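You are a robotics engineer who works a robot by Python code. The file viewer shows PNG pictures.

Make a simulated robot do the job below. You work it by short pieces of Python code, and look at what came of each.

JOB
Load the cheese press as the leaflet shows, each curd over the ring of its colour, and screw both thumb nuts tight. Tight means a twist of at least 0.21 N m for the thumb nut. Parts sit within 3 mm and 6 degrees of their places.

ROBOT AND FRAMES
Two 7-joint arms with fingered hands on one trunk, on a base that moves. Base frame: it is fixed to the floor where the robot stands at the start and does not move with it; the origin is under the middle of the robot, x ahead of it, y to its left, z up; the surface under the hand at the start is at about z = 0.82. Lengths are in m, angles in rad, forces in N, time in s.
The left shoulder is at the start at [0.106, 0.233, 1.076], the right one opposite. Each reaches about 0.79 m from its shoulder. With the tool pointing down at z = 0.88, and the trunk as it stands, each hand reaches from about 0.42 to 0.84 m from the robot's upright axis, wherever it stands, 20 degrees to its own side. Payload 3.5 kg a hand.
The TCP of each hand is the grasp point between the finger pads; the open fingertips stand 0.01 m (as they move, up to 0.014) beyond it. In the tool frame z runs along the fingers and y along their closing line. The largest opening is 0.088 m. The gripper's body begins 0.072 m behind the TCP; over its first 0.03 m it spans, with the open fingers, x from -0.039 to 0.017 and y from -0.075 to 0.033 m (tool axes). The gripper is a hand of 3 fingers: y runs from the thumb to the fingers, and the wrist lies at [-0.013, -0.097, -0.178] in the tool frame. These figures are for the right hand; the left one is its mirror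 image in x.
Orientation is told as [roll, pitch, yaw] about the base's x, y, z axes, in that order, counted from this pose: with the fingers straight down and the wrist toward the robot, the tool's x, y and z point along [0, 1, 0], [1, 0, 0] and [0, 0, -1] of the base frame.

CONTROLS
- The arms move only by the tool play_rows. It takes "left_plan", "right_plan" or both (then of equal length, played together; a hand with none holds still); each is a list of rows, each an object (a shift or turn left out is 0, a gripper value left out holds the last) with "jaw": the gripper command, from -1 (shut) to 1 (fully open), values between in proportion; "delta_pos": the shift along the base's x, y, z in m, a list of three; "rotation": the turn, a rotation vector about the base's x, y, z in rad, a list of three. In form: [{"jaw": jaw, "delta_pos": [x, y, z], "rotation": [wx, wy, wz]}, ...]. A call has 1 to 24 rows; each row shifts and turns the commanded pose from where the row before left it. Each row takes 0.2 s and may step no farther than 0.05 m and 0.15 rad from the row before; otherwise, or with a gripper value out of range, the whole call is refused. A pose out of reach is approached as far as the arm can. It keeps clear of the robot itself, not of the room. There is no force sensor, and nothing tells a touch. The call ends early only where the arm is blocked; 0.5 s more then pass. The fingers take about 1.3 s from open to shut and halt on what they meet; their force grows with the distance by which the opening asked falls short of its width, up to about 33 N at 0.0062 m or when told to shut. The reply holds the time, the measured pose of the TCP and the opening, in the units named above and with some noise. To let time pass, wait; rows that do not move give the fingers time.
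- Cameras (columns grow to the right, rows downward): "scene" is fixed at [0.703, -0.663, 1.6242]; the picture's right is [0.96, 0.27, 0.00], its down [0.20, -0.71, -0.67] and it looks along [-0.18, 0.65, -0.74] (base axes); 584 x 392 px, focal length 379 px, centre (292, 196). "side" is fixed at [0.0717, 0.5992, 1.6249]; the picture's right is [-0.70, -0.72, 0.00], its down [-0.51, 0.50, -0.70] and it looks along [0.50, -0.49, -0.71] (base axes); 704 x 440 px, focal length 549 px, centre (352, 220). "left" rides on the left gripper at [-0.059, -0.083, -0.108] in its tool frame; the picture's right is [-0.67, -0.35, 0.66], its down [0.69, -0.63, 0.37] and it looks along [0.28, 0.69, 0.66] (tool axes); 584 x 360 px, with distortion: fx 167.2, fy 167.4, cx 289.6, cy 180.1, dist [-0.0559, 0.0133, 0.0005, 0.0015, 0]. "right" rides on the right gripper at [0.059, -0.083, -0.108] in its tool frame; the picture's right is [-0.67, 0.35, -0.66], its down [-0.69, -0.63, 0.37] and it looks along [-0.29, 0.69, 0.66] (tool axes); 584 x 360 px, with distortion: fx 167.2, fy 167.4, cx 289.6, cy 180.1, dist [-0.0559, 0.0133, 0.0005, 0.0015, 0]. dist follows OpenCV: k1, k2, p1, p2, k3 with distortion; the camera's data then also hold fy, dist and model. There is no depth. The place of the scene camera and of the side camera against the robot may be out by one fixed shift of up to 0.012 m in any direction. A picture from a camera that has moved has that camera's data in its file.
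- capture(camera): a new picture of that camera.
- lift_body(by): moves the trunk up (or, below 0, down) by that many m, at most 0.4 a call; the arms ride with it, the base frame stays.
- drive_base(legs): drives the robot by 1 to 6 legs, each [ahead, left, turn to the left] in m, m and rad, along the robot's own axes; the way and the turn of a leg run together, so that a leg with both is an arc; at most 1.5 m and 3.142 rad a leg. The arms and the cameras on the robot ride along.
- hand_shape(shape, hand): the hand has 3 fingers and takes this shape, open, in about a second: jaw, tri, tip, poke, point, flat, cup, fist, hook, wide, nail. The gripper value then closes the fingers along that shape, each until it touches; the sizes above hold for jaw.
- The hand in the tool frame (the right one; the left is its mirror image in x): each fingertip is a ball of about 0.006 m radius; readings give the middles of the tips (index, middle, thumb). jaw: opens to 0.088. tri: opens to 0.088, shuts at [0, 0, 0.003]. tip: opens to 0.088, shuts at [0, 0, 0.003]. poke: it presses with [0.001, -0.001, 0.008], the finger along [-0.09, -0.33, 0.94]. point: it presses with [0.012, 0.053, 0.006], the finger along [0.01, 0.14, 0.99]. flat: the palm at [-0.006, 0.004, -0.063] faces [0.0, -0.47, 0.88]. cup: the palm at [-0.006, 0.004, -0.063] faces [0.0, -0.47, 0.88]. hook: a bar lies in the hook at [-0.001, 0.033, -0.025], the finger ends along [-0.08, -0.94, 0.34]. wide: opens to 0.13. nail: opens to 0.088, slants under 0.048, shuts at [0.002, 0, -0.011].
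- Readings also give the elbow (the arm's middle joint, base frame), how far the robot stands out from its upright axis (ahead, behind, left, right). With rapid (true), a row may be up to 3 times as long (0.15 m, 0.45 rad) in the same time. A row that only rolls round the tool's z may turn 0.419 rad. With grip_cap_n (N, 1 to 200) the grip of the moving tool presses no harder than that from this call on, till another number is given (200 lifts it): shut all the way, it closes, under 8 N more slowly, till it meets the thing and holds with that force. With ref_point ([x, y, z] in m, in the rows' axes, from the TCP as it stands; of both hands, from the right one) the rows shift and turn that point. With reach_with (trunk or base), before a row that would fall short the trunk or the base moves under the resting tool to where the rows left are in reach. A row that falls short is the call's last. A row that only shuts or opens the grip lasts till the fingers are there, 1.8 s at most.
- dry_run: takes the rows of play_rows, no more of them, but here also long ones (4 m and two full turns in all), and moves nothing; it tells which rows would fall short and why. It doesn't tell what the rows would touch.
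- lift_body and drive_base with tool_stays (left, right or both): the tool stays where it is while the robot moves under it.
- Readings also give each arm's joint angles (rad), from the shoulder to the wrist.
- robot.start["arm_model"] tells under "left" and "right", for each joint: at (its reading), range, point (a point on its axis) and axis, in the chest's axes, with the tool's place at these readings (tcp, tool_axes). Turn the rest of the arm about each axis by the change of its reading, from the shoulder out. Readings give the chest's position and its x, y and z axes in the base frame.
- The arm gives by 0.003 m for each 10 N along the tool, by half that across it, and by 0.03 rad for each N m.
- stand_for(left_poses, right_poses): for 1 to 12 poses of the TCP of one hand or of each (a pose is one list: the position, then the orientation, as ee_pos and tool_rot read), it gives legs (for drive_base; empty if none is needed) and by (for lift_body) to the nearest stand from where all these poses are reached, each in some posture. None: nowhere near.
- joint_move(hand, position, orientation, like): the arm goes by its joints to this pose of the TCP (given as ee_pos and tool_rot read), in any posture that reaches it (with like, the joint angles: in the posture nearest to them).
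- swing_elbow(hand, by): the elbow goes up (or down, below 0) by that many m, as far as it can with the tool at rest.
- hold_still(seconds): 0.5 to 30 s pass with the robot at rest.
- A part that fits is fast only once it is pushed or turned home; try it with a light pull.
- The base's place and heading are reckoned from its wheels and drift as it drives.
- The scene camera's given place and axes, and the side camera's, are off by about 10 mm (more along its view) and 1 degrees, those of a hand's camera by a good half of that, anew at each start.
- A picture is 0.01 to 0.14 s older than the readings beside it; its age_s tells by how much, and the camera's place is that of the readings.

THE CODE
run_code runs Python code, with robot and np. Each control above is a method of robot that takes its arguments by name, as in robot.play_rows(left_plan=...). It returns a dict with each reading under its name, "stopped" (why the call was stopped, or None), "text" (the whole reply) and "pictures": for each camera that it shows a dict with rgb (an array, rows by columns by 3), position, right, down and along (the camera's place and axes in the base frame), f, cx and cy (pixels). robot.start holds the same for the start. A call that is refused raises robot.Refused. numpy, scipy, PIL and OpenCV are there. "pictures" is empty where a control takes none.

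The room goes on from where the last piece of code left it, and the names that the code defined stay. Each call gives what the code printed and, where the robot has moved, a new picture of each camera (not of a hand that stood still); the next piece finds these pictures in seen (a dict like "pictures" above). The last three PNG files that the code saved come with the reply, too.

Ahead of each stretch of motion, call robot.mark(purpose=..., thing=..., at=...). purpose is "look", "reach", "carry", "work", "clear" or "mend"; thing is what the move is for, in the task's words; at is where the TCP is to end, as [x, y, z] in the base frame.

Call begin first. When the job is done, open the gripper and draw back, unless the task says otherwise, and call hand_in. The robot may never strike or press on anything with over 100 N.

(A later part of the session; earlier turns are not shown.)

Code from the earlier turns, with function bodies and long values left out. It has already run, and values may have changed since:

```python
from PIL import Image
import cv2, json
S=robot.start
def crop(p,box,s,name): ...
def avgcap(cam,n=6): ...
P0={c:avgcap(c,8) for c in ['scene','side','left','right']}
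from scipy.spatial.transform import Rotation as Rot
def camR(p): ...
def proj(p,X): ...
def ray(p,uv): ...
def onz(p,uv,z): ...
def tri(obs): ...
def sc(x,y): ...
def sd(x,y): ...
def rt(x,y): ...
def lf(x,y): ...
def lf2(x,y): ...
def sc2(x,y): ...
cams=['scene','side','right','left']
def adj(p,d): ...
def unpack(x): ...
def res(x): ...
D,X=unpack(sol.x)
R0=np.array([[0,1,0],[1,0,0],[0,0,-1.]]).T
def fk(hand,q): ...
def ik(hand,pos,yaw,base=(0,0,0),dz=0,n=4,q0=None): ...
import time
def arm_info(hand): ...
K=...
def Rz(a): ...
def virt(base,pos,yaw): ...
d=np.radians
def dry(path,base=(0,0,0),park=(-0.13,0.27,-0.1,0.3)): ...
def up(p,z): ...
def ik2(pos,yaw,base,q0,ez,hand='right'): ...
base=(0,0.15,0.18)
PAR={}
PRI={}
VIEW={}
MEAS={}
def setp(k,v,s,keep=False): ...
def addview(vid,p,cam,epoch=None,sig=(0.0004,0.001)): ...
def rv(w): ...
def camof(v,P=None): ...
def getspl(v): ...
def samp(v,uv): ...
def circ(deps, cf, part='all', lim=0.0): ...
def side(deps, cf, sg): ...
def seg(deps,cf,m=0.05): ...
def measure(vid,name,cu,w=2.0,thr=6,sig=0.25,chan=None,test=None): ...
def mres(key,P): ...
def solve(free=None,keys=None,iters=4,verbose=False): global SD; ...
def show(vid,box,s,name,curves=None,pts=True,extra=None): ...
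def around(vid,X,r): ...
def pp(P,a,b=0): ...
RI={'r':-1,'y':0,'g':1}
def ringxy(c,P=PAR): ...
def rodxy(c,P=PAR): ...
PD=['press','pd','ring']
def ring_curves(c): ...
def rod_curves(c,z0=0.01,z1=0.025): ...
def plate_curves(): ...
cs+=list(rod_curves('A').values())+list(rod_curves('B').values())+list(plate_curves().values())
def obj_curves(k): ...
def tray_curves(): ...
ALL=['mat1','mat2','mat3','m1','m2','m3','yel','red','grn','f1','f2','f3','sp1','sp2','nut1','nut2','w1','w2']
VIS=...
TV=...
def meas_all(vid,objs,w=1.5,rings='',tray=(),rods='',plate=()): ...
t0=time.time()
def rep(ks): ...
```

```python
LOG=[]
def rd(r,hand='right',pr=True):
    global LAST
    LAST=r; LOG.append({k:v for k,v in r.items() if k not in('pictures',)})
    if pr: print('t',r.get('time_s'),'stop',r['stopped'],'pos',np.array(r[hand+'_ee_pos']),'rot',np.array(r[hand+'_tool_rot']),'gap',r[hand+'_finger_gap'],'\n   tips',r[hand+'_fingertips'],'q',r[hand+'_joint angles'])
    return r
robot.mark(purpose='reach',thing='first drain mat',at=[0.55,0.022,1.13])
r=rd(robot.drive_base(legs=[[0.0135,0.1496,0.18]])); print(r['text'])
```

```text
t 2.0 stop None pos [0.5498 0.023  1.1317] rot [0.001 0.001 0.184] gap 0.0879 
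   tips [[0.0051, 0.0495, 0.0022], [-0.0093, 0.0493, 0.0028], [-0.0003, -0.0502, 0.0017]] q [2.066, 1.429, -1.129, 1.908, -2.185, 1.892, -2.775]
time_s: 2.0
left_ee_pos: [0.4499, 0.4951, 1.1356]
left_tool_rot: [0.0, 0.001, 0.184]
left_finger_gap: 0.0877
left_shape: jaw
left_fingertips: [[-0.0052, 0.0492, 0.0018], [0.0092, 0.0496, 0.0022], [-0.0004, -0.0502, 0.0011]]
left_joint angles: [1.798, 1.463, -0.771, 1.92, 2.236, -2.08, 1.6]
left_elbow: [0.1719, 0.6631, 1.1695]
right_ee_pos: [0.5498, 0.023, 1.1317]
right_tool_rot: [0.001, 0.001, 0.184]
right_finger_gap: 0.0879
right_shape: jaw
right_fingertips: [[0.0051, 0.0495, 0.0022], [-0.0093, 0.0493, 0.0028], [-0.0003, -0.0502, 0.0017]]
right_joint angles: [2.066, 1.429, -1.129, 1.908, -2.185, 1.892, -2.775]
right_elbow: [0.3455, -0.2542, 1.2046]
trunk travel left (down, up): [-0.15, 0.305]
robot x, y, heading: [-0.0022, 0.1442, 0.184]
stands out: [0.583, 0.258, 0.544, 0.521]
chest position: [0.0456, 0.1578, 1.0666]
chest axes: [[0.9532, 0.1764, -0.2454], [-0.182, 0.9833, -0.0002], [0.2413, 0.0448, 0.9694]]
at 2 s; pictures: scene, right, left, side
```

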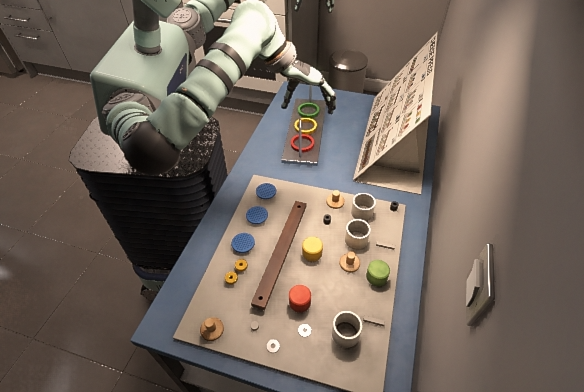

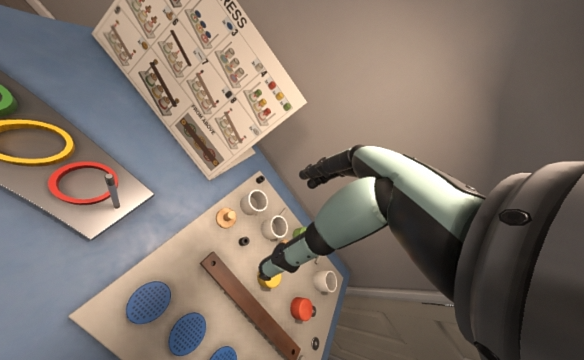

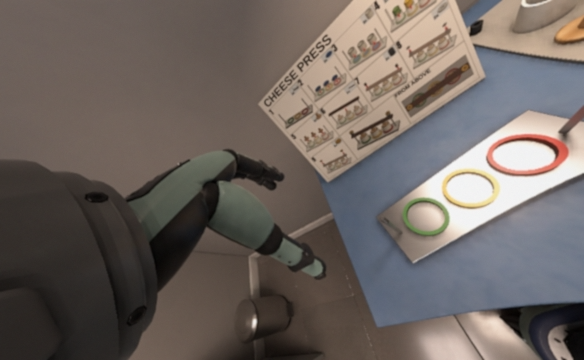

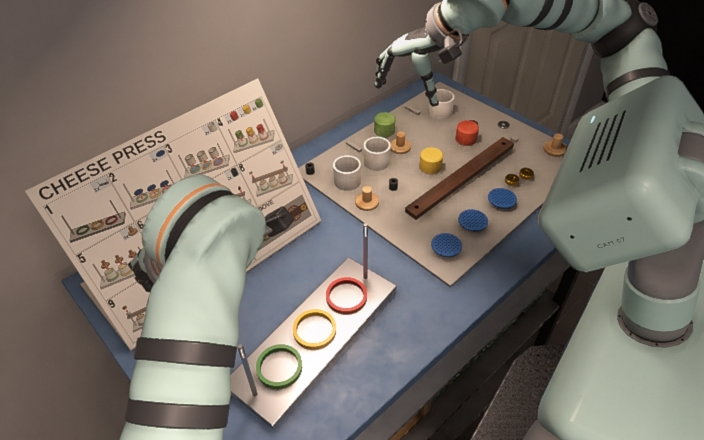

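```python
P1={c:avgcap(c,6) for c in cams}
for c in cams: addview(c+'1',P1[c],c)
PRI['base0']=(np.zeros(3),np.array([0.006,0.006,0.01]))
VIS['side1']=['mat1','mat2','mat3','m1','m2','yel','red','grn','f1','f2','sp1','sp2','nut1','nut2','w2']
VIS['right1']=['mat1','mat2','m1','m2','m3','f1','sp1','sp2','red','w2']
TV['side1']=['t_left']; TV['right1']=['t_left']
for w in (3.0,1.5,1.2):
    meas_all('side1',VIS['side1'],w,'ryg',tray=TV['side1'],plate=['pl_back','pl_A'])
    meas_all('right1',VIS['right1'],w,'ry',tray=TV['right1'],plate=['pl_back'])
    meas_all('left1',[],w,'ryg',plate=['pl_back'])
    print(solve(iters=3))
rep([k for k in PAR if k in SD])
show('right1',(0,60,350,360),3.6,'a.png'); show('side1',(215,210,410,430),6,'b.png',list(rod_curves('A').values())+list(rod_curves('B').values()));
crop(P1['right'],(85,0,315,185),5.5,'c.png')
```

```text
0.18436347791827157
0.17278402878293397
0.16953174978850644
cam_scene [ 0.0144  0.     -0.0004 -0.0177 -0.0111  0.0146] +- [0.0029 0.0016 0.0038 0.0007 0.0022 0.0024]
cam_side [-0.0026  0.0029 -0.0083 -0.0182 -0.0075  0.0161] +- [0.0028 0.0016 0.0038 0.0007 0.0022 0.0022]
cam_right [-0.0039  0.0019  0.0017  0.001  -0.0047  0.0065] +- [0.0016 0.0017 0.0017 0.0021 0.0015 0.0022]
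cam_left [ 0.0001 -0.0026 -0.0035  0.0012  0.0018  0.0013] +- [0.0022 0.0019 0.0018 0.0023 0.0017 0.0022]
base0 [-0.0008 -0.0039  0.004 ] +- [0.0009 0.0011 0.0011]
v_right0 [ 0.0001 -0.0003  0.0002  0.0005  0.     -0.0004] +- [0.0004 0.0004 0.0003 0.0008 0.0008 0.0009]
v_left0 [-0.0001  0.0002 -0.0002  0.0005  0.0005  0.0004] +- [0.0004 0.0004 0.0003 0.0009 0.0009 0.0009]
zt [0.8224] +- [0.0013]
press [0.477  0.3105 1.7012] +- [0.0019 0.0019 0.0031]
pd [0.086  0.1416 0.8316 0.971 ] +- [0.0003 0.003  0.0013 0.005 ]
ring [0.0362 0.0301 0.8433] +- [0.0001 0.0001 0.0013]
plate [0.0547 0.1606] +- [0.0002 0.0006]
matd [ 0.0292  0.8346 -0.0013] +- [0.0001 0.0013 0.0003]
mould [0.0291 0.0249 0.8711] +- [0.0001 0.0001 0.0013]
curd [0.0248 0.862 ] +- [0.0001 0.0013]
fol [0.0238 0.0096 0.8303 0.8617] +- [0.0001 0.0001 0.0013 0.0013]
spc [0.0094 0.004  0.8423] +- [0.0001 0.002  0.0013]
nutd [0.0147 0.8353] +- [0.0001 0.0013]
wash [0.0137 0.004  0.8246] +- [0.0001 0.002  0.0013]
mat1 [0.4397 0.0066] +- [0.0017 0.0016]
mat2 [ 0.4431 -0.081 ] +- [0.0017 0.0017]
mat3 [ 0.4384 -0.1739] +- [0.0018 0.0018]
m1 [0.7117 0.0061] +- [0.0018 0.0017]
m2 [ 0.7107 -0.085 ] +- [0.0018 0.0018]
m3 [ 0.7282 -0.3308] +- [0.0021 0.0022]
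yel [ 0.6123 -0.1537] +- [0.0018 0.0018]
red [ 0.6165 -0.2874] +- [0.0019 0.002 ]
grn [ 0.7745 -0.1784] +- [0.002 0.002]
f1 [0.6345 0.0244] +- [0.0017 0.0017]
f2 [ 0.7072 -0.1591] +- [0.0019 0.0019]
f3 [ 0.4507 -0.3978] +- [0.0021 0.0022]
sp1 [ 0.6273 -0.0485] +- [0.0017 0.0017]
sp2 [0.7919 0.0426] +- [0.0019 0.0019]
nut1 [ 0.4571 -0.2369] +- [0.0018 0.0019]
nut2 [ 0.446  -0.2755] +- [0.0019 0.002 ]
w1 [ 0.6425 -0.347 ] +- [0.0021 0.0022]
w2 [ 0.5872 -0.3961] +- [0.0021 0.0022]
tray [ 0.3785  0.0691 -0.0079  0.4436  0.5038] +- [0.0071 0.0017 0.0032 0.0071 0.0018]
v_right1 [-0.0001  0.0003 -0.0002 -0.0003 -0.0001  0.0004] +- [0.0004 0.0004 0.0003 0.0008 0.0009 0.0009]
v_left1 [ 0.0001 -0.0003  0.0003 -0.0004 -0.0005 -0.0004] +- [0.0004 0.0004 0.0003 0.0009 0.0009 0.0009]
at 2 s; pictures: a.png, b.png, c.png
```

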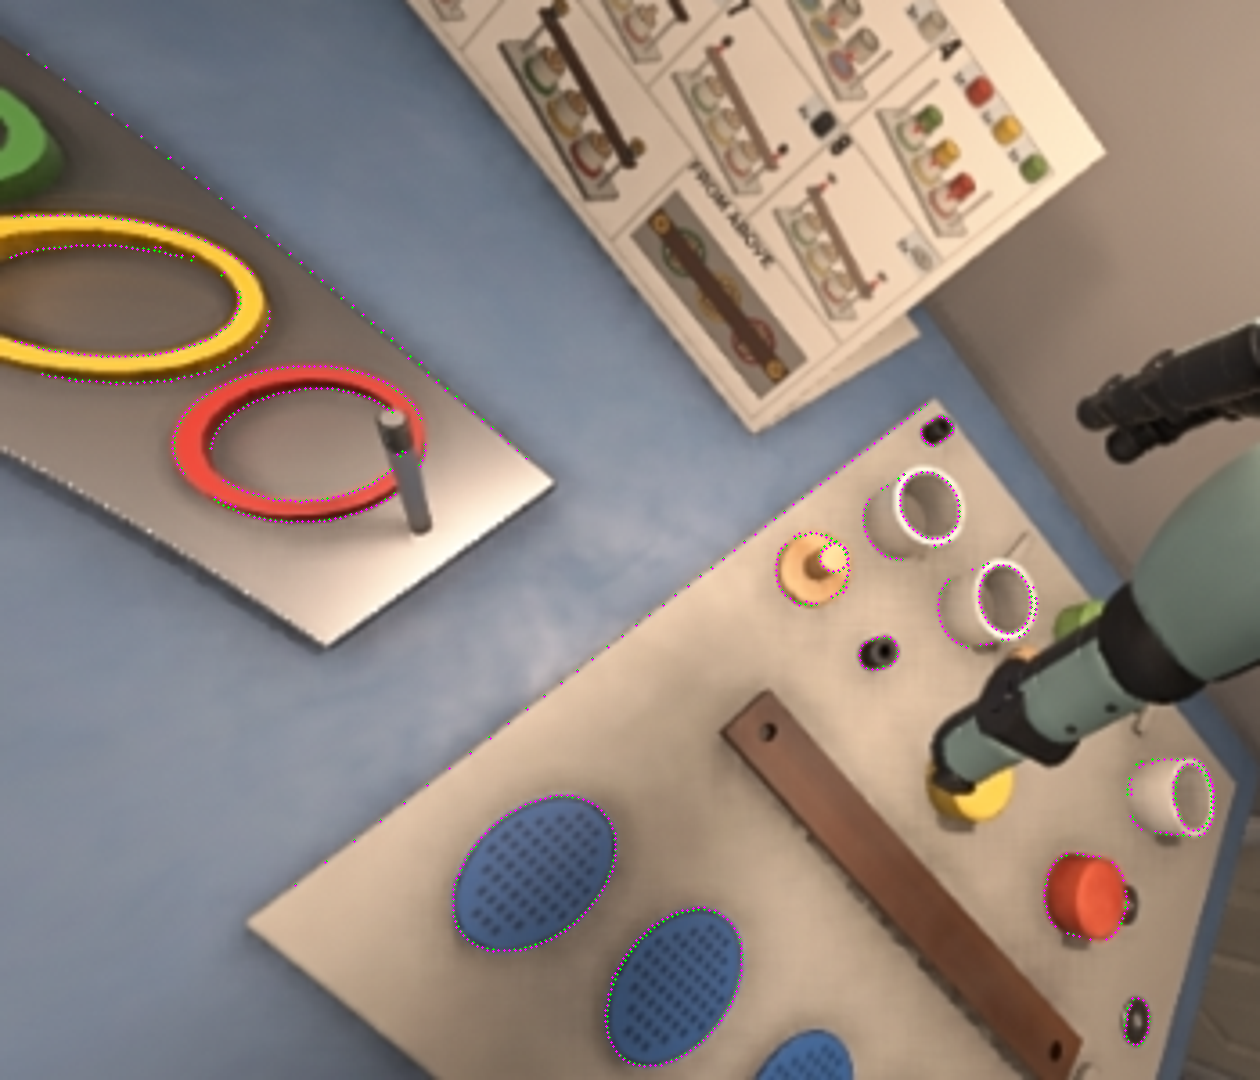

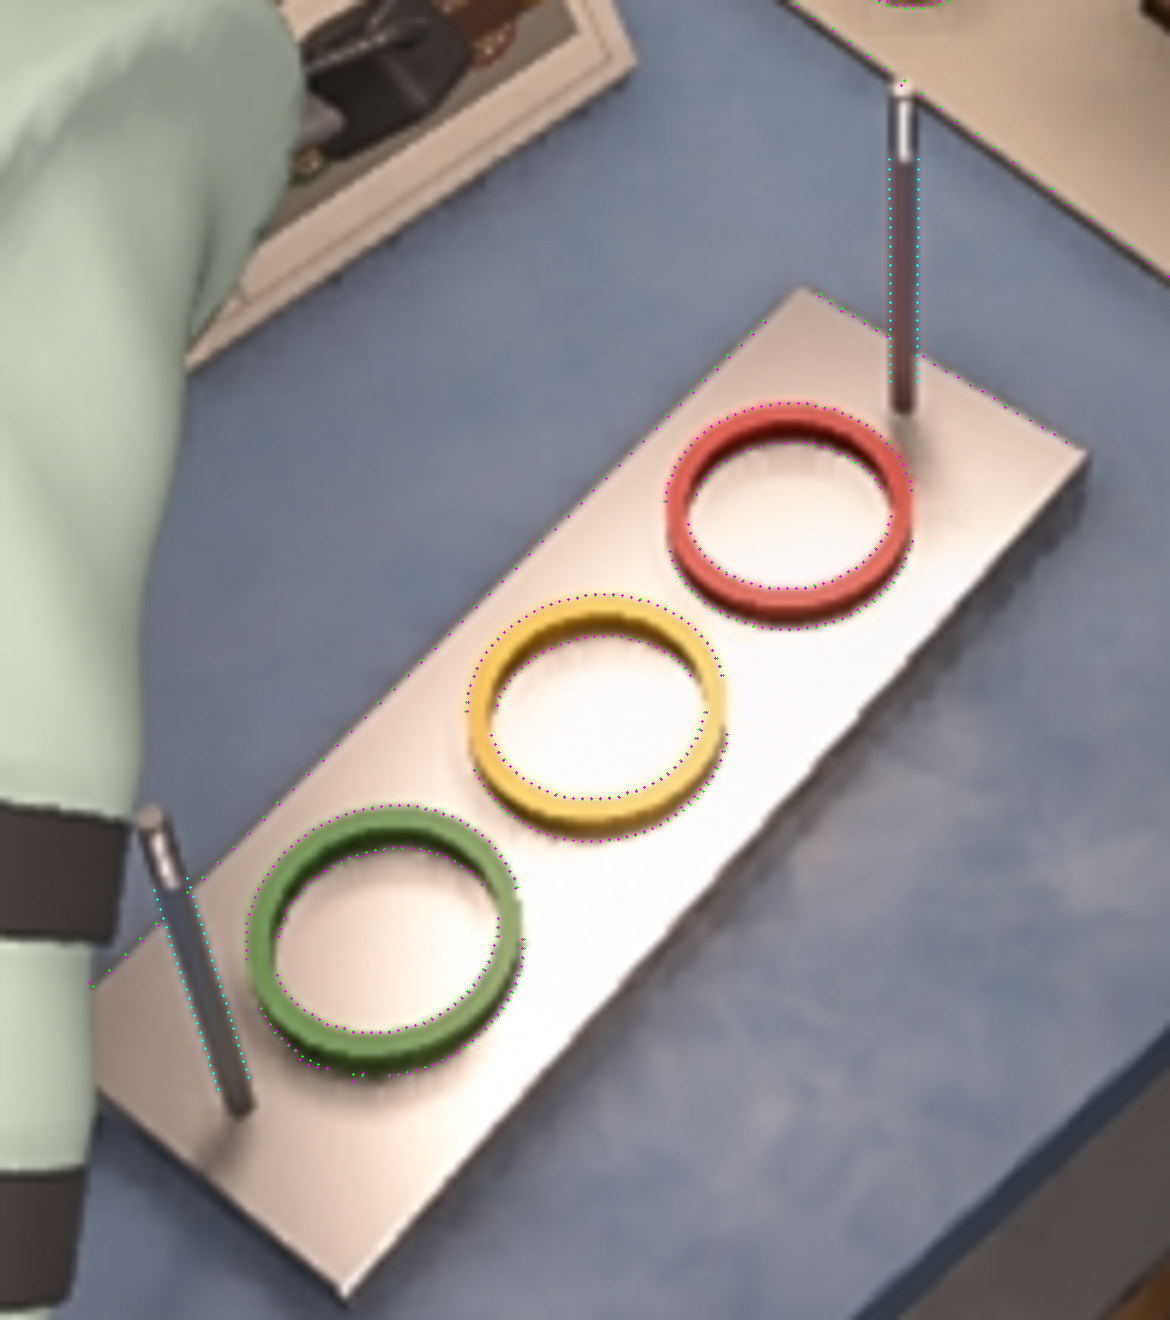

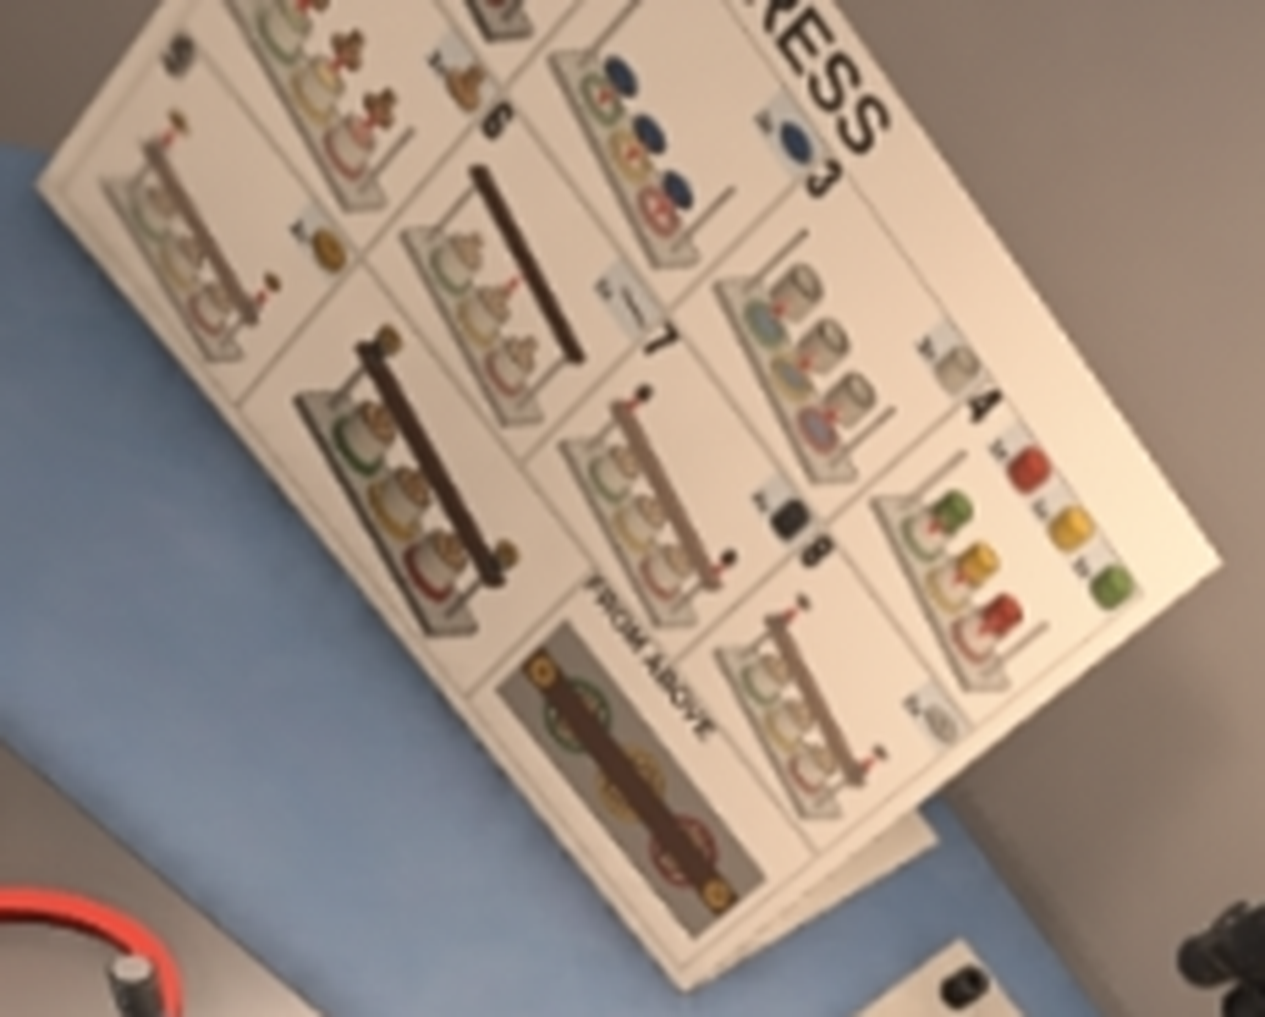

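```python
def rpyR(rpy): return Rot.from_euler('xyz',rpy).as_matrix()   # turn from the reference pose
CMD={h:[np.array(LAST[h+'_ee_pos']),rpyR(LAST[h+'_tool_rot'])] for h in('left','right')}
def toR(o):
    o=np.asarray(o,float)
    return Rz(float(o)) if o.ndim==0 else (rpyR(o) if o.ndim==1 else o)
def plan(hand,wps,v=0.045,w=0.14,blend=0.05,n=None,start=None,ease=2):
    p0,Ra=CMD[hand] if start is None else start
    P=[np.r_[p0,0,0,0]]+[np.r_[np.array(p,float),Rot.from_matrix(toR(o)@Ra.T).as_rotvec()] for p,o in wps]
    P=np.array(P); pts=[P[0]]
    for i in range(1,len(P)-1):
        a,b,c=P[i-1],P[i],P[i+1]; la=np.linalg.norm((b-a)[:3])+1e-9; lc=np.linalg.norm((c-b)[:3])+1e-9
        bl=blend[i-1] if np.ndim(blend) else blend
        A=b+(a-b)*min(0.5,bl/la); C=b+(c-b)*min(0.5,bl/lc)
        for t in np.linspace(0,1,12): pts.append((1-t)**2*A+2*t*(1-t)*b+t*t*C)
    pts.append(P[-1]); pts=np.array(pts); dd=np.diff(pts,axis=0)
    s=np.r_[0,np.cumsum(np.maximum(np.linalg.norm(dd[:,:3],axis=1)/v,np.linalg.norm(dd[:,3:],axis=1)/w)+1e-9)]
    def prof(N): 
        i=np.arange(N); return np.minimum(1,np.minimum(i+1,N-i)/(ease+1.))
    N=1
    while prof(N).sum()<s[-1]: N+=1
    if n is not None: N=max(N,n)
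    u=np.cumsum(prof(N)); u=u/u[-1]*s[-1]
    Y=np.stack([np.interp(u,s,pts[:,j]) for j in range(6)],1)
    return [(y[:3],rv(y[3:])@Ra) for y in Y]
def rows_of(hand,poses,jaw=None,start=None):
    p,R=CMD[hand] if start is None else start; rows=[]
    for i,(q,Q_) in enumerate(poses):
        row={'delta_pos':[float(x) for x in q-p],'rotation':[float(x) for x in Rot.from_matrix(Q_@R.T).as_rotvec()]}
        j=jaw[i] if isinstance(jaw,(list,np.ndarray)) else jaw
        if j is not None: row['jaw']=float(j)
        rows.append(row); p,R=q,Q_
    return rows
def J(gap): return 2*gap/0.088-1
def check(poses,left=None):
    rows=rows_of('right',poses); kw={'right_plan':rows}
    if left is not None: kw['left_plan']=rows_of('left',left)
    if len(rows)>24:
        k=int(np.ceil(len(poses)/24)); sub=poses[::-1][::k][::-1]; kw={'right_plan':rows_of('right',sub)}
    t=robot.dry_run(**kw)['text']
    return ' | '.join(l for l in t.split('\n') if 'fingertips' not in l)
def play(poses,jaw=None,left=None,pr=True,test=True,**kw):
    if test:
        t=check(poses,left)
        if 'every row' not in t: raise RuntimeError(t)
    if not isinstance(jaw,(list,np.ndarray)): jaw=[jaw]*len(poses)
    for i in range(0,len(poses),24):
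        a={'right_plan':rows_of('right',poses[i:i+24],list(jaw[i:i+24]))}
        if left is not None: a['left_plan']=rows_of('left',left[i:i+24])
        r=rd(robot.play_rows(**a,**kw),pr=pr)
        CMD['right']=[poses[i:i+24][-1][0].copy(),poses[i:i+24][-1][1].copy()]
        if left is not None: CMD['left']=list(left[i:i+24][-1])
        if r['stopped']: print(r['text']); raise RuntimeError('stopped: '+str(r['stopped']))
    if pr: print('   err mm',(np.array(r['right_ee_pos'])-CMD['right'][0])*1000,'rot',Rot.from_matrix(rpyR(r['right_tool_rot'])@CMD['right'][1].T).as_rotvec())
    return r
m1=PAR['mat1']; g=ringxy('g')
for y in (-45,-35,-25,35,40,45,50):
    a=plan('right',[([*m1,0.94],d(y)),([*m1,0.835],d(y))])
    b=plan('right',[([*m1,0.90],d(y)),([0.47,0.10,1.01],d((y+20)/2)),([0.49,0.25,1.01],d(20)),([*g,0.96],d(20)),([*g,0.85],d(20))],start=a[-1])
    L=plan('left',[([0.33,0.70,1.03],d(20))],n=len(a))
    print(y,len(a),len(L),check(a,L[:len(a)])[:200]); print('     ',check((a+b)[1::2][:24],(L[:len(a)]+[L[-1]]*len(b))[1::2][:24])[:200])
```

```text
-45 11 11 every row is in reach
      every row is in reach
-35 10 10 every row is in reach
      every row is in reach
-25 10 10 right hand would fall short: row 7 (row 7: joint 3, 4 at its end (1 is at the shoulder); short by 0.021 m and 0.035 rad; the last pose is in reach with the trunk moved by -0.05 m; with reach_with the 
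      right hand would fall short: row 4, 6 (row 4: joint 3, 4 at its end (1 is at the shoulder); short by 0.051 m and 0.035 rad; another posture of the arm reaches the last pose; with reach_with the robot 
35 10 10 every row is in reach
      every row is in reach
40 10 10 every row is in reach
      every row is in reach
45 10 10 every row is in reach
      every row is in reach
50 10 10 every row is in reach
      every row is in reach
at 2 s; pictures: scene, side
```

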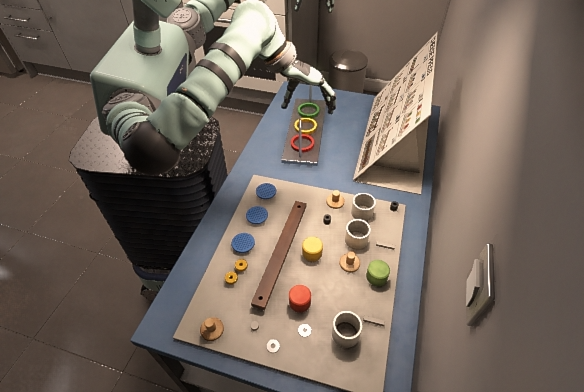

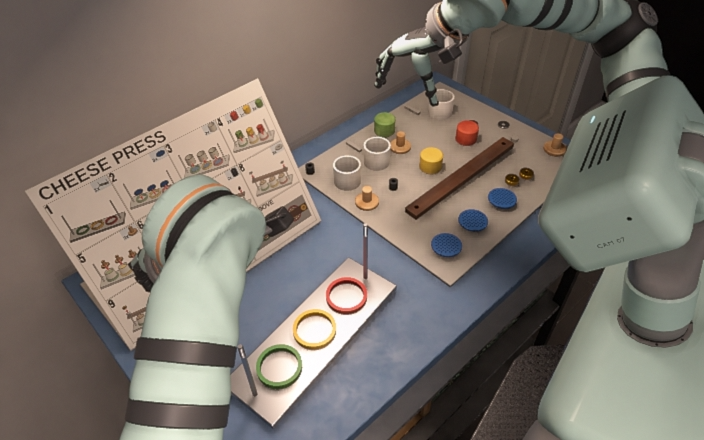

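```python
def tool_off(yaw,x=0,y=0): return (toR(yaw)@R0@np.array([x,y,0]))[:2]
y=d(42); tgt=PAR['mat1']-tool_off(y,-0.002,0)
a=plan('right',[([*tgt,0.95],y),([*tgt,0.872],y)])
L=plan('left',[([0.33,0.70,1.04],d(0))],n=len(a))
robot.mark(purpose='reach',thing='first drain mat',at=[*map(float,tgt),0.835])
r=play(a,J(0.078),left=L)
print(r['text'])
```

```text
t 5.2 stop None pos [0.4374 0.0081 0.87  ] rot [-0.005  0.002  0.735] gap 0.0785 
   tips [[0.0049, 0.0448, 0.005], [-0.0093, 0.0453, 0.0035], [0.0005, -0.0451, 0.0023]] q [0.639, 1.525, -0.377, 2.522, -2.353, 1.26, -2.793]
   err mm [-0.9592 -0.0153 -2.    ] rot [-0.0051 -0.0019  0.002 ]
time_s: 5.2
left_ee_pos: [0.328, 0.6989, 1.0392]
left_tool_rot: [-0.002, -0.002, -0.002]
left_finger_gap: 0.0877
left_shape: jaw
left_fingertips: [[-0.0052, 0.0492, 0.0018], [0.0092, 0.0496, 0.0022], [-0.0004, -0.0502, 0.0011]]
left_joint angles: [1.374, 2.295, -1.079, 1.908, 2.466, -1.108, 0.122]
left_elbow: [-0.0515, 0.6456, 1.2018]
right_ee_pos: [0.4374, 0.0081, 0.87]
right_tool_rot: [-0.005, 0.002, 0.735]
right_finger_gap: 0.0785
right_shape: jaw
right_fingertips: [[0.0049, 0.0448, 0.005], [-0.0093, 0.0453, 0.0035], [0.0005, -0.0451, 0.0023]]
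right_joint angles: [0.639, 1.525, -0.377, 2.522, -2.353, 1.26, -2.793]
right_elbow: [0.2732, -0.3359, 1.0459]
left joints allow a turn about the tool's z of: [0.698, -2.269]
right joints allow a turn about the tool's z of: [0.0, -0.175]
trunk travel left (down, up): [-0.15, 0.305]
robot x, y, heading: [-0.0021, 0.144, 0.184]
stands out: [0.489, 0.258, 0.58, 0.59]
chest position: [0.0451, 0.1576, 1.0647]
chest axes: [[0.9528, 0.1761, -0.2475], [-0.1818, 0.9833, -0.0003], [0.2433, 0.0453, 0.9689]]
at 5 s; pictures: scene, right, left, side
```

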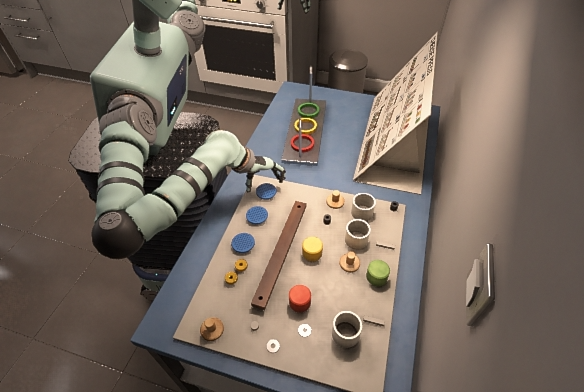

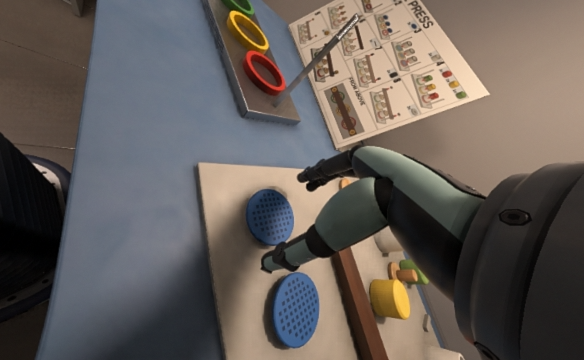

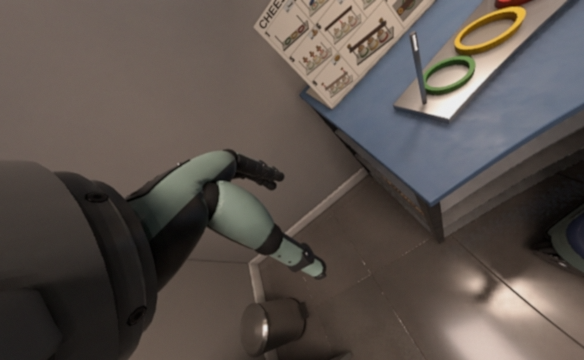

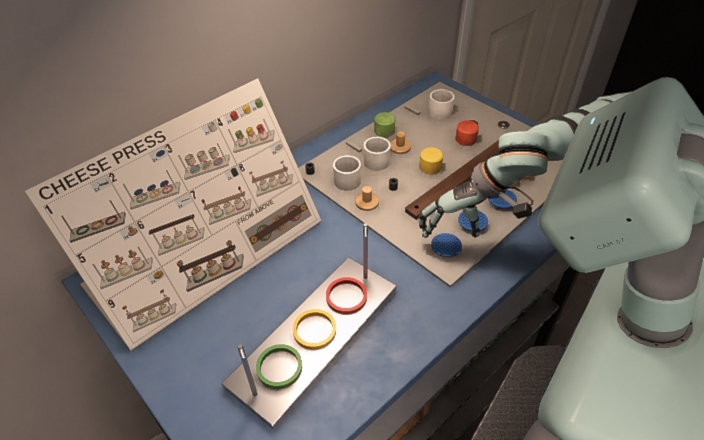

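```python
P2={c:avgcap(c,5) for c in cams}
def toolpose(r,h='right'): return np.array(r[h+'_ee_pos']),rpyR(r[h+'_tool_rot'])@R0
for r_,p in [(S,P0['right']),(LOG[0],P1['right']),(LOG[1],P2['right']),(LOG[1],seen['right'])]:
    t,R=toolpose(r_); print(R.T@(p['position']-t),R.T@p['right'],R.T@p['along'])
for r_,p in [(S,P0['left']),(LOG[0],P1['left']),(LOG[1],P2['left'])]:
    t,R=toolpose(r_,'left'); print(R.T@(p['position']-t),R.T@p['right'],R.T@p['along'])
for c in cams: addview(c+'2',P2[c],c)
def handmask(v,extra=0):
    m=np.zeros(v['img'].shape[:2],np.uint8)
    cv2.fillPoly(m,[np.array([(293,172),(325,150),(360,140),(420,152),(490,172),(584,150),(584,360),(460,360),(450,300),(385,232),(340,255),(300,275),(262,284),(254,268),(270,244),(305,228),(325,198),(305,197)])],1)
    v['mask']=m>0
handmask(VIEW['right2'])
for w in (3.0,1.5,1.2):
    meas_all('right2',['mat1','mat2','yel'],w,'ry',tray=['t_left','t_front'],rods='A' if w<2 else '')
    meas_all('left2',[],w,'yg',rods='B' if w<2 else '')
    meas_all('side2',[],w,'',rods='AB',plate=['pl_back'])
    print(solve(iters=3))
rep(['cam_right','cam_left','v_right2','v_right1','v_right0','zt','press','pd','rod','ring','matd','mat1','mat2'])
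show('right2',(190,0,420,360),3.6,'a.png'); show('right2',(230,170,350,360),7,'b.png'); show('right2',(200,0,380,130),7,'c.png');
```

```text
[ 0.0582 -0.0813 -0.1084] [-0.6699  0.349  -0.6553] [-0.2851  0.694   0.6611]
[ 0.058  -0.0832 -0.1074] [-0.6685  0.3491 -0.6566] [-0.2878  0.6927  0.6613]
[ 0.057  -0.0837 -0.1098] [-0.6693  0.3468 -0.6571] [-0.2866  0.6954  0.6591]
[ 0.057  -0.0837 -0.1098] [-0.6693  0.3468 -0.6571] [-0.2866  0.6954  0.6591]
[-0.0577 -0.0833 -0.1079] [-0.6705 -0.3485  0.655 ] [0.284  0.695  0.6605]
[-0.0586 -0.0839 -0.1076] [-0.6696 -0.3505  0.655 ] [0.2852 0.6929 0.6622]
[-0.0583 -0.0824 -0.1099] [-0.6705 -0.3483  0.655 ] [0.2859 0.6936 0.6612]
0.19115839632743076
0.1874686226010256
0.18651524209555148
cam_right [-0.0031  0.0019  0.0039 -0.0013 -0.0055  0.0071] +- [0.0011 0.0011 0.0011 0.0015 0.0011 0.0014]
cam_left [ 0.0017 -0.0052 -0.0025  0.0019  0.0006  0.0021] +- [0.0015 0.0012 0.0014 0.0015 0.0014 0.0014]
v_right2 [ 0.0002  0.0001 -0.0007 -0.0014  0.0012  0.0001] +- [0.0004 0.0004 0.0003 0.0007 0.0009 0.0007]
v_right1 [-0.0003  0.0004  0.0002 -0.     -0.0005 -0.0004] +- [0.0004 0.0003 0.0003 0.0007 0.0008 0.0007]
v_right0 [ 0.0001 -0.0004  0.0004  0.0005 -0.0013  0.0001] +- [0.0004 0.0004 0.0003 0.0008 0.0008 0.0009]
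zt [0.8228] +- [0.0012]
press [0.4786 0.3092 1.6996] +- [0.0011 0.0011 0.002 ]
pd [0.0857 0.1414 0.833  0.9716] +- [0.0001 0.0002 0.0012 0.005 ]
rod [0.004] +- [0.0001]
ring [0.0364 0.0297 0.8427] +- [0.0001 0.0001 0.0012]
matd [ 0.0292  0.8346 -0.0017] +- [0.0001 0.0012 0.0002]
mat1 [0.4407 0.0062] +- [0.0009 0.0009]
mat2 [ 0.4439 -0.0812] +- [0.0009 0.0009]
at 5 s; pictures: a.png, b.png, c.png
```

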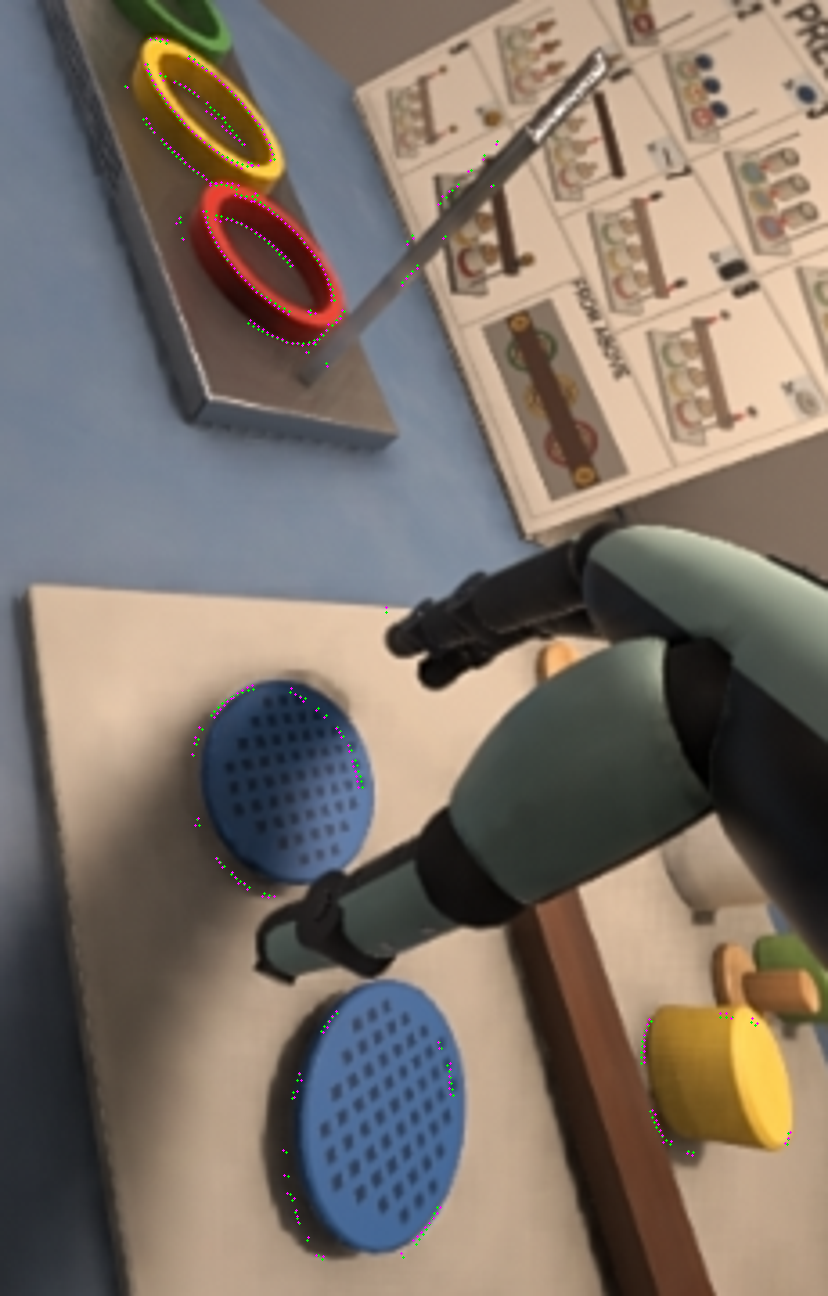

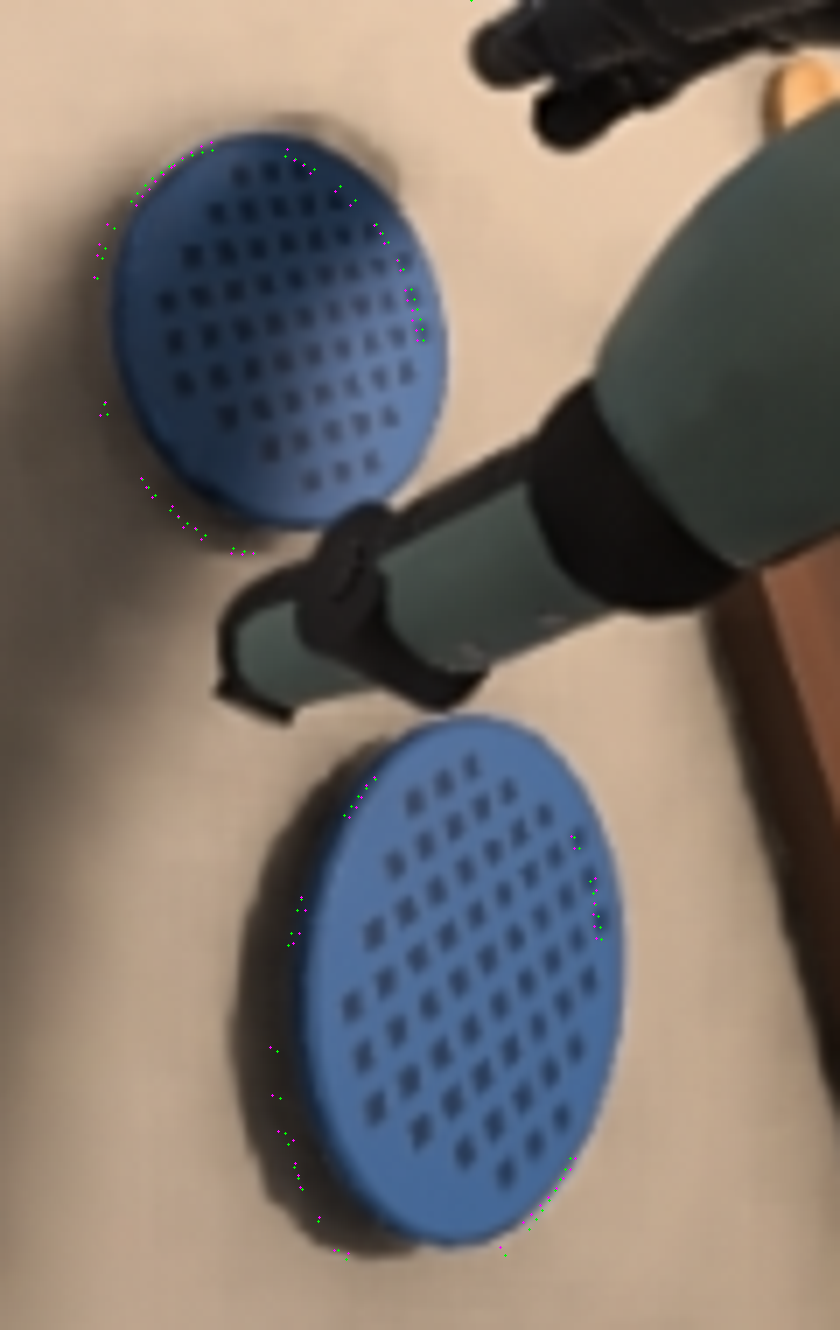

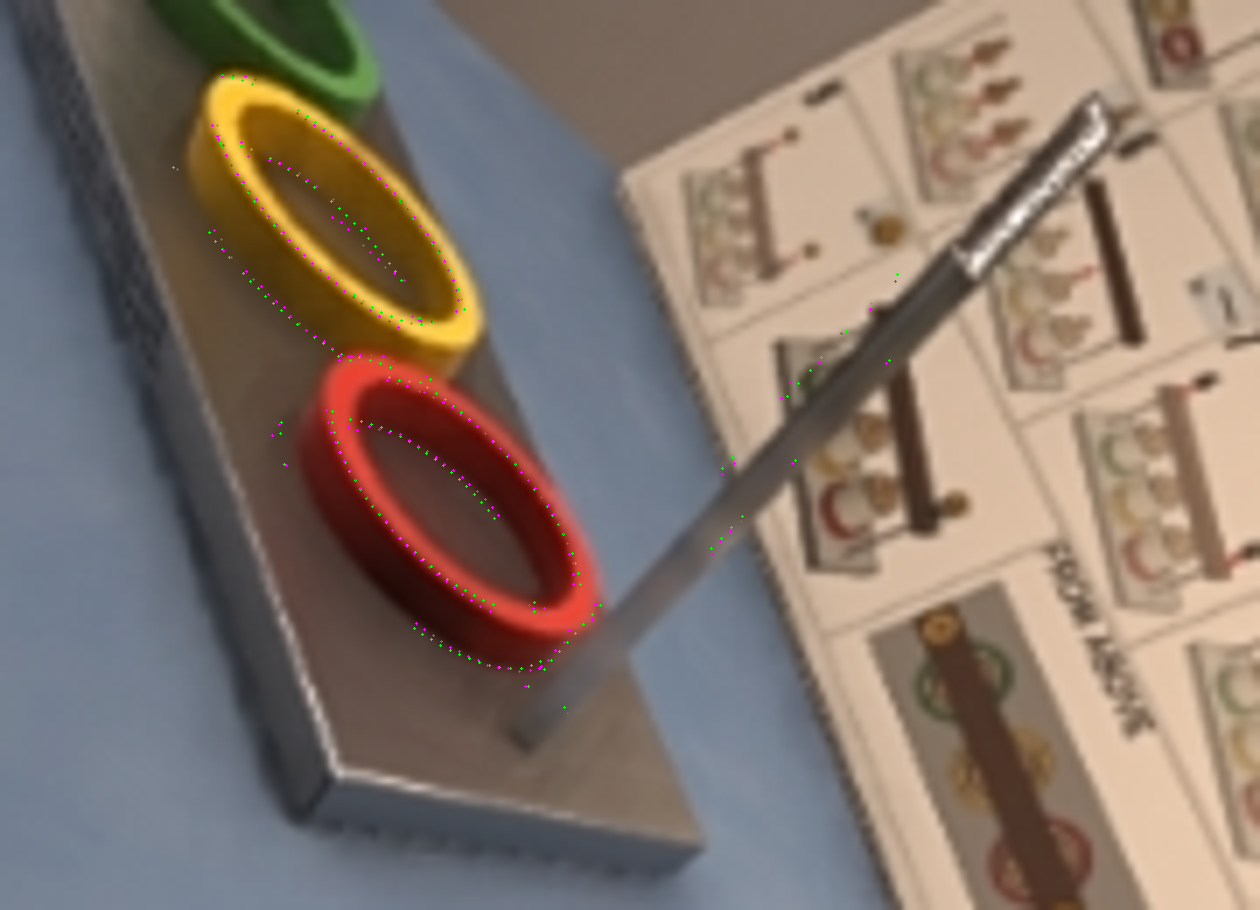

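```python
def chroma(wv):
    wv=np.array(wv,float)
    return lambda I:200*(I@wv)/(I.sum(-1)+30)
CH={'blue':chroma([-1,0,1]),'r':chroma([1,-1,0]),'y':chroma([0.5,0.5,-1]),'g':chroma([-0.7,1,-0.3])}
def drop(vid,pref=''):
    for k in [k for k in MEAS if k[0]==vid and k[1].startswith(pref)]: MEAS.pop(k)
def mat_top(k,part='all'): return circ([k,'matd'],lambda P:(*P[k],P['matd'][1],P['matd'][0]),part)
drop('right2')
for w in (7,3):
    for k in('mat1','mat2'): measure('right2',k+'far',mat_top(k,'far'),w,chan=CH['blue'],thr=8,sig=0.6); measure('right2',k+'near',circ([k,'matd'],lambda P,k=k:(*P[k],P['matd'][1]-0.003,P['matd'][0]),'near'),w,chan=CH['blue'],thr=8,sig=0.6)
    for n,cu in obj_curves('yel').items(): measure('right2',n,cu,w,chan=CH['y'],thr=8,sig=0.6)
    for n in ['t_left']: measure('right2',n,tray_curves()[n],w,chan=CH['blue'],sig=0.6)
    print(solve(iters=4))
drop('right2')
for w in (2,1.2):
    for k in('mat1','mat2'): measure('right2',k+'top',mat_top(k),w)
    meas_all('right2',['yel'],w,'ry',tray=['t_left'],rods='A')
    print(solve(iters=4))
rep(['cam_right','cam_left','v_right2','v_right1','v_right0','zt','press','pd','rod','ring','matd','mat1','mat2'])
show('right2',(190,0,420,360),3.6,'a.png'); show('right2',(230,170,350,360),7,'b.png'); show('right2',(200,0,380,130),7,'c.png');
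```

```text
0.18556853797968115
0.18470179917398408
0.1825009723924154
0.18194578084528945
cam_right [-0.0079 -0.0011  0.0024 -0.0002 -0.0024  0.0088] +- [0.0011 0.0011 0.0011 0.0015 0.0011 0.0014]
cam_left [-0.0003 -0.0021 -0.0004  0.0036 -0.0005  0.0024] +- [0.0015 0.0012 0.0014 0.0015 0.0014 0.0014]
v_right2 [-0.0004 -0.0002 -0.0005 -0.      0.0012 -0.0004] +- [0.0004 0.0004 0.0003 0.0007 0.0008 0.0007]
v_right1 [ 0.0001  0.0004 -0.0002 -0.0005 -0.0009  0.0006] +- [0.0004 0.0003 0.0003 0.0007 0.0008 0.0007]
v_right0 [ 0.0002 -0.0004  0.0005  0.0001 -0.0002 -0.0003] +- [0.0004 0.0004 0.0003 0.0007 0.0008 0.0009]
zt [0.8233] +- [0.0012]
press [0.4789 0.3138 1.6987] +- [0.0011 0.0011 0.0019]
pd [0.0856 0.141  0.8329 0.9721] +- [0.0001 0.0002 0.0012 0.005 ]
rod [0.0039] +- [0.]
ring [0.0365 0.0296 0.8419] +- [0.0001 0.0001 0.0012]
matd [ 0.029   0.8355 -0.0009] +- [0.0001 0.0012 0.0002]
mat1 [0.4408 0.0118] +- [0.0009 0.0009]
mat2 [ 0.4439 -0.0755] +- [0.0009 0.0009]
at 5 s; pictures: a.png, b.png, c.png
```

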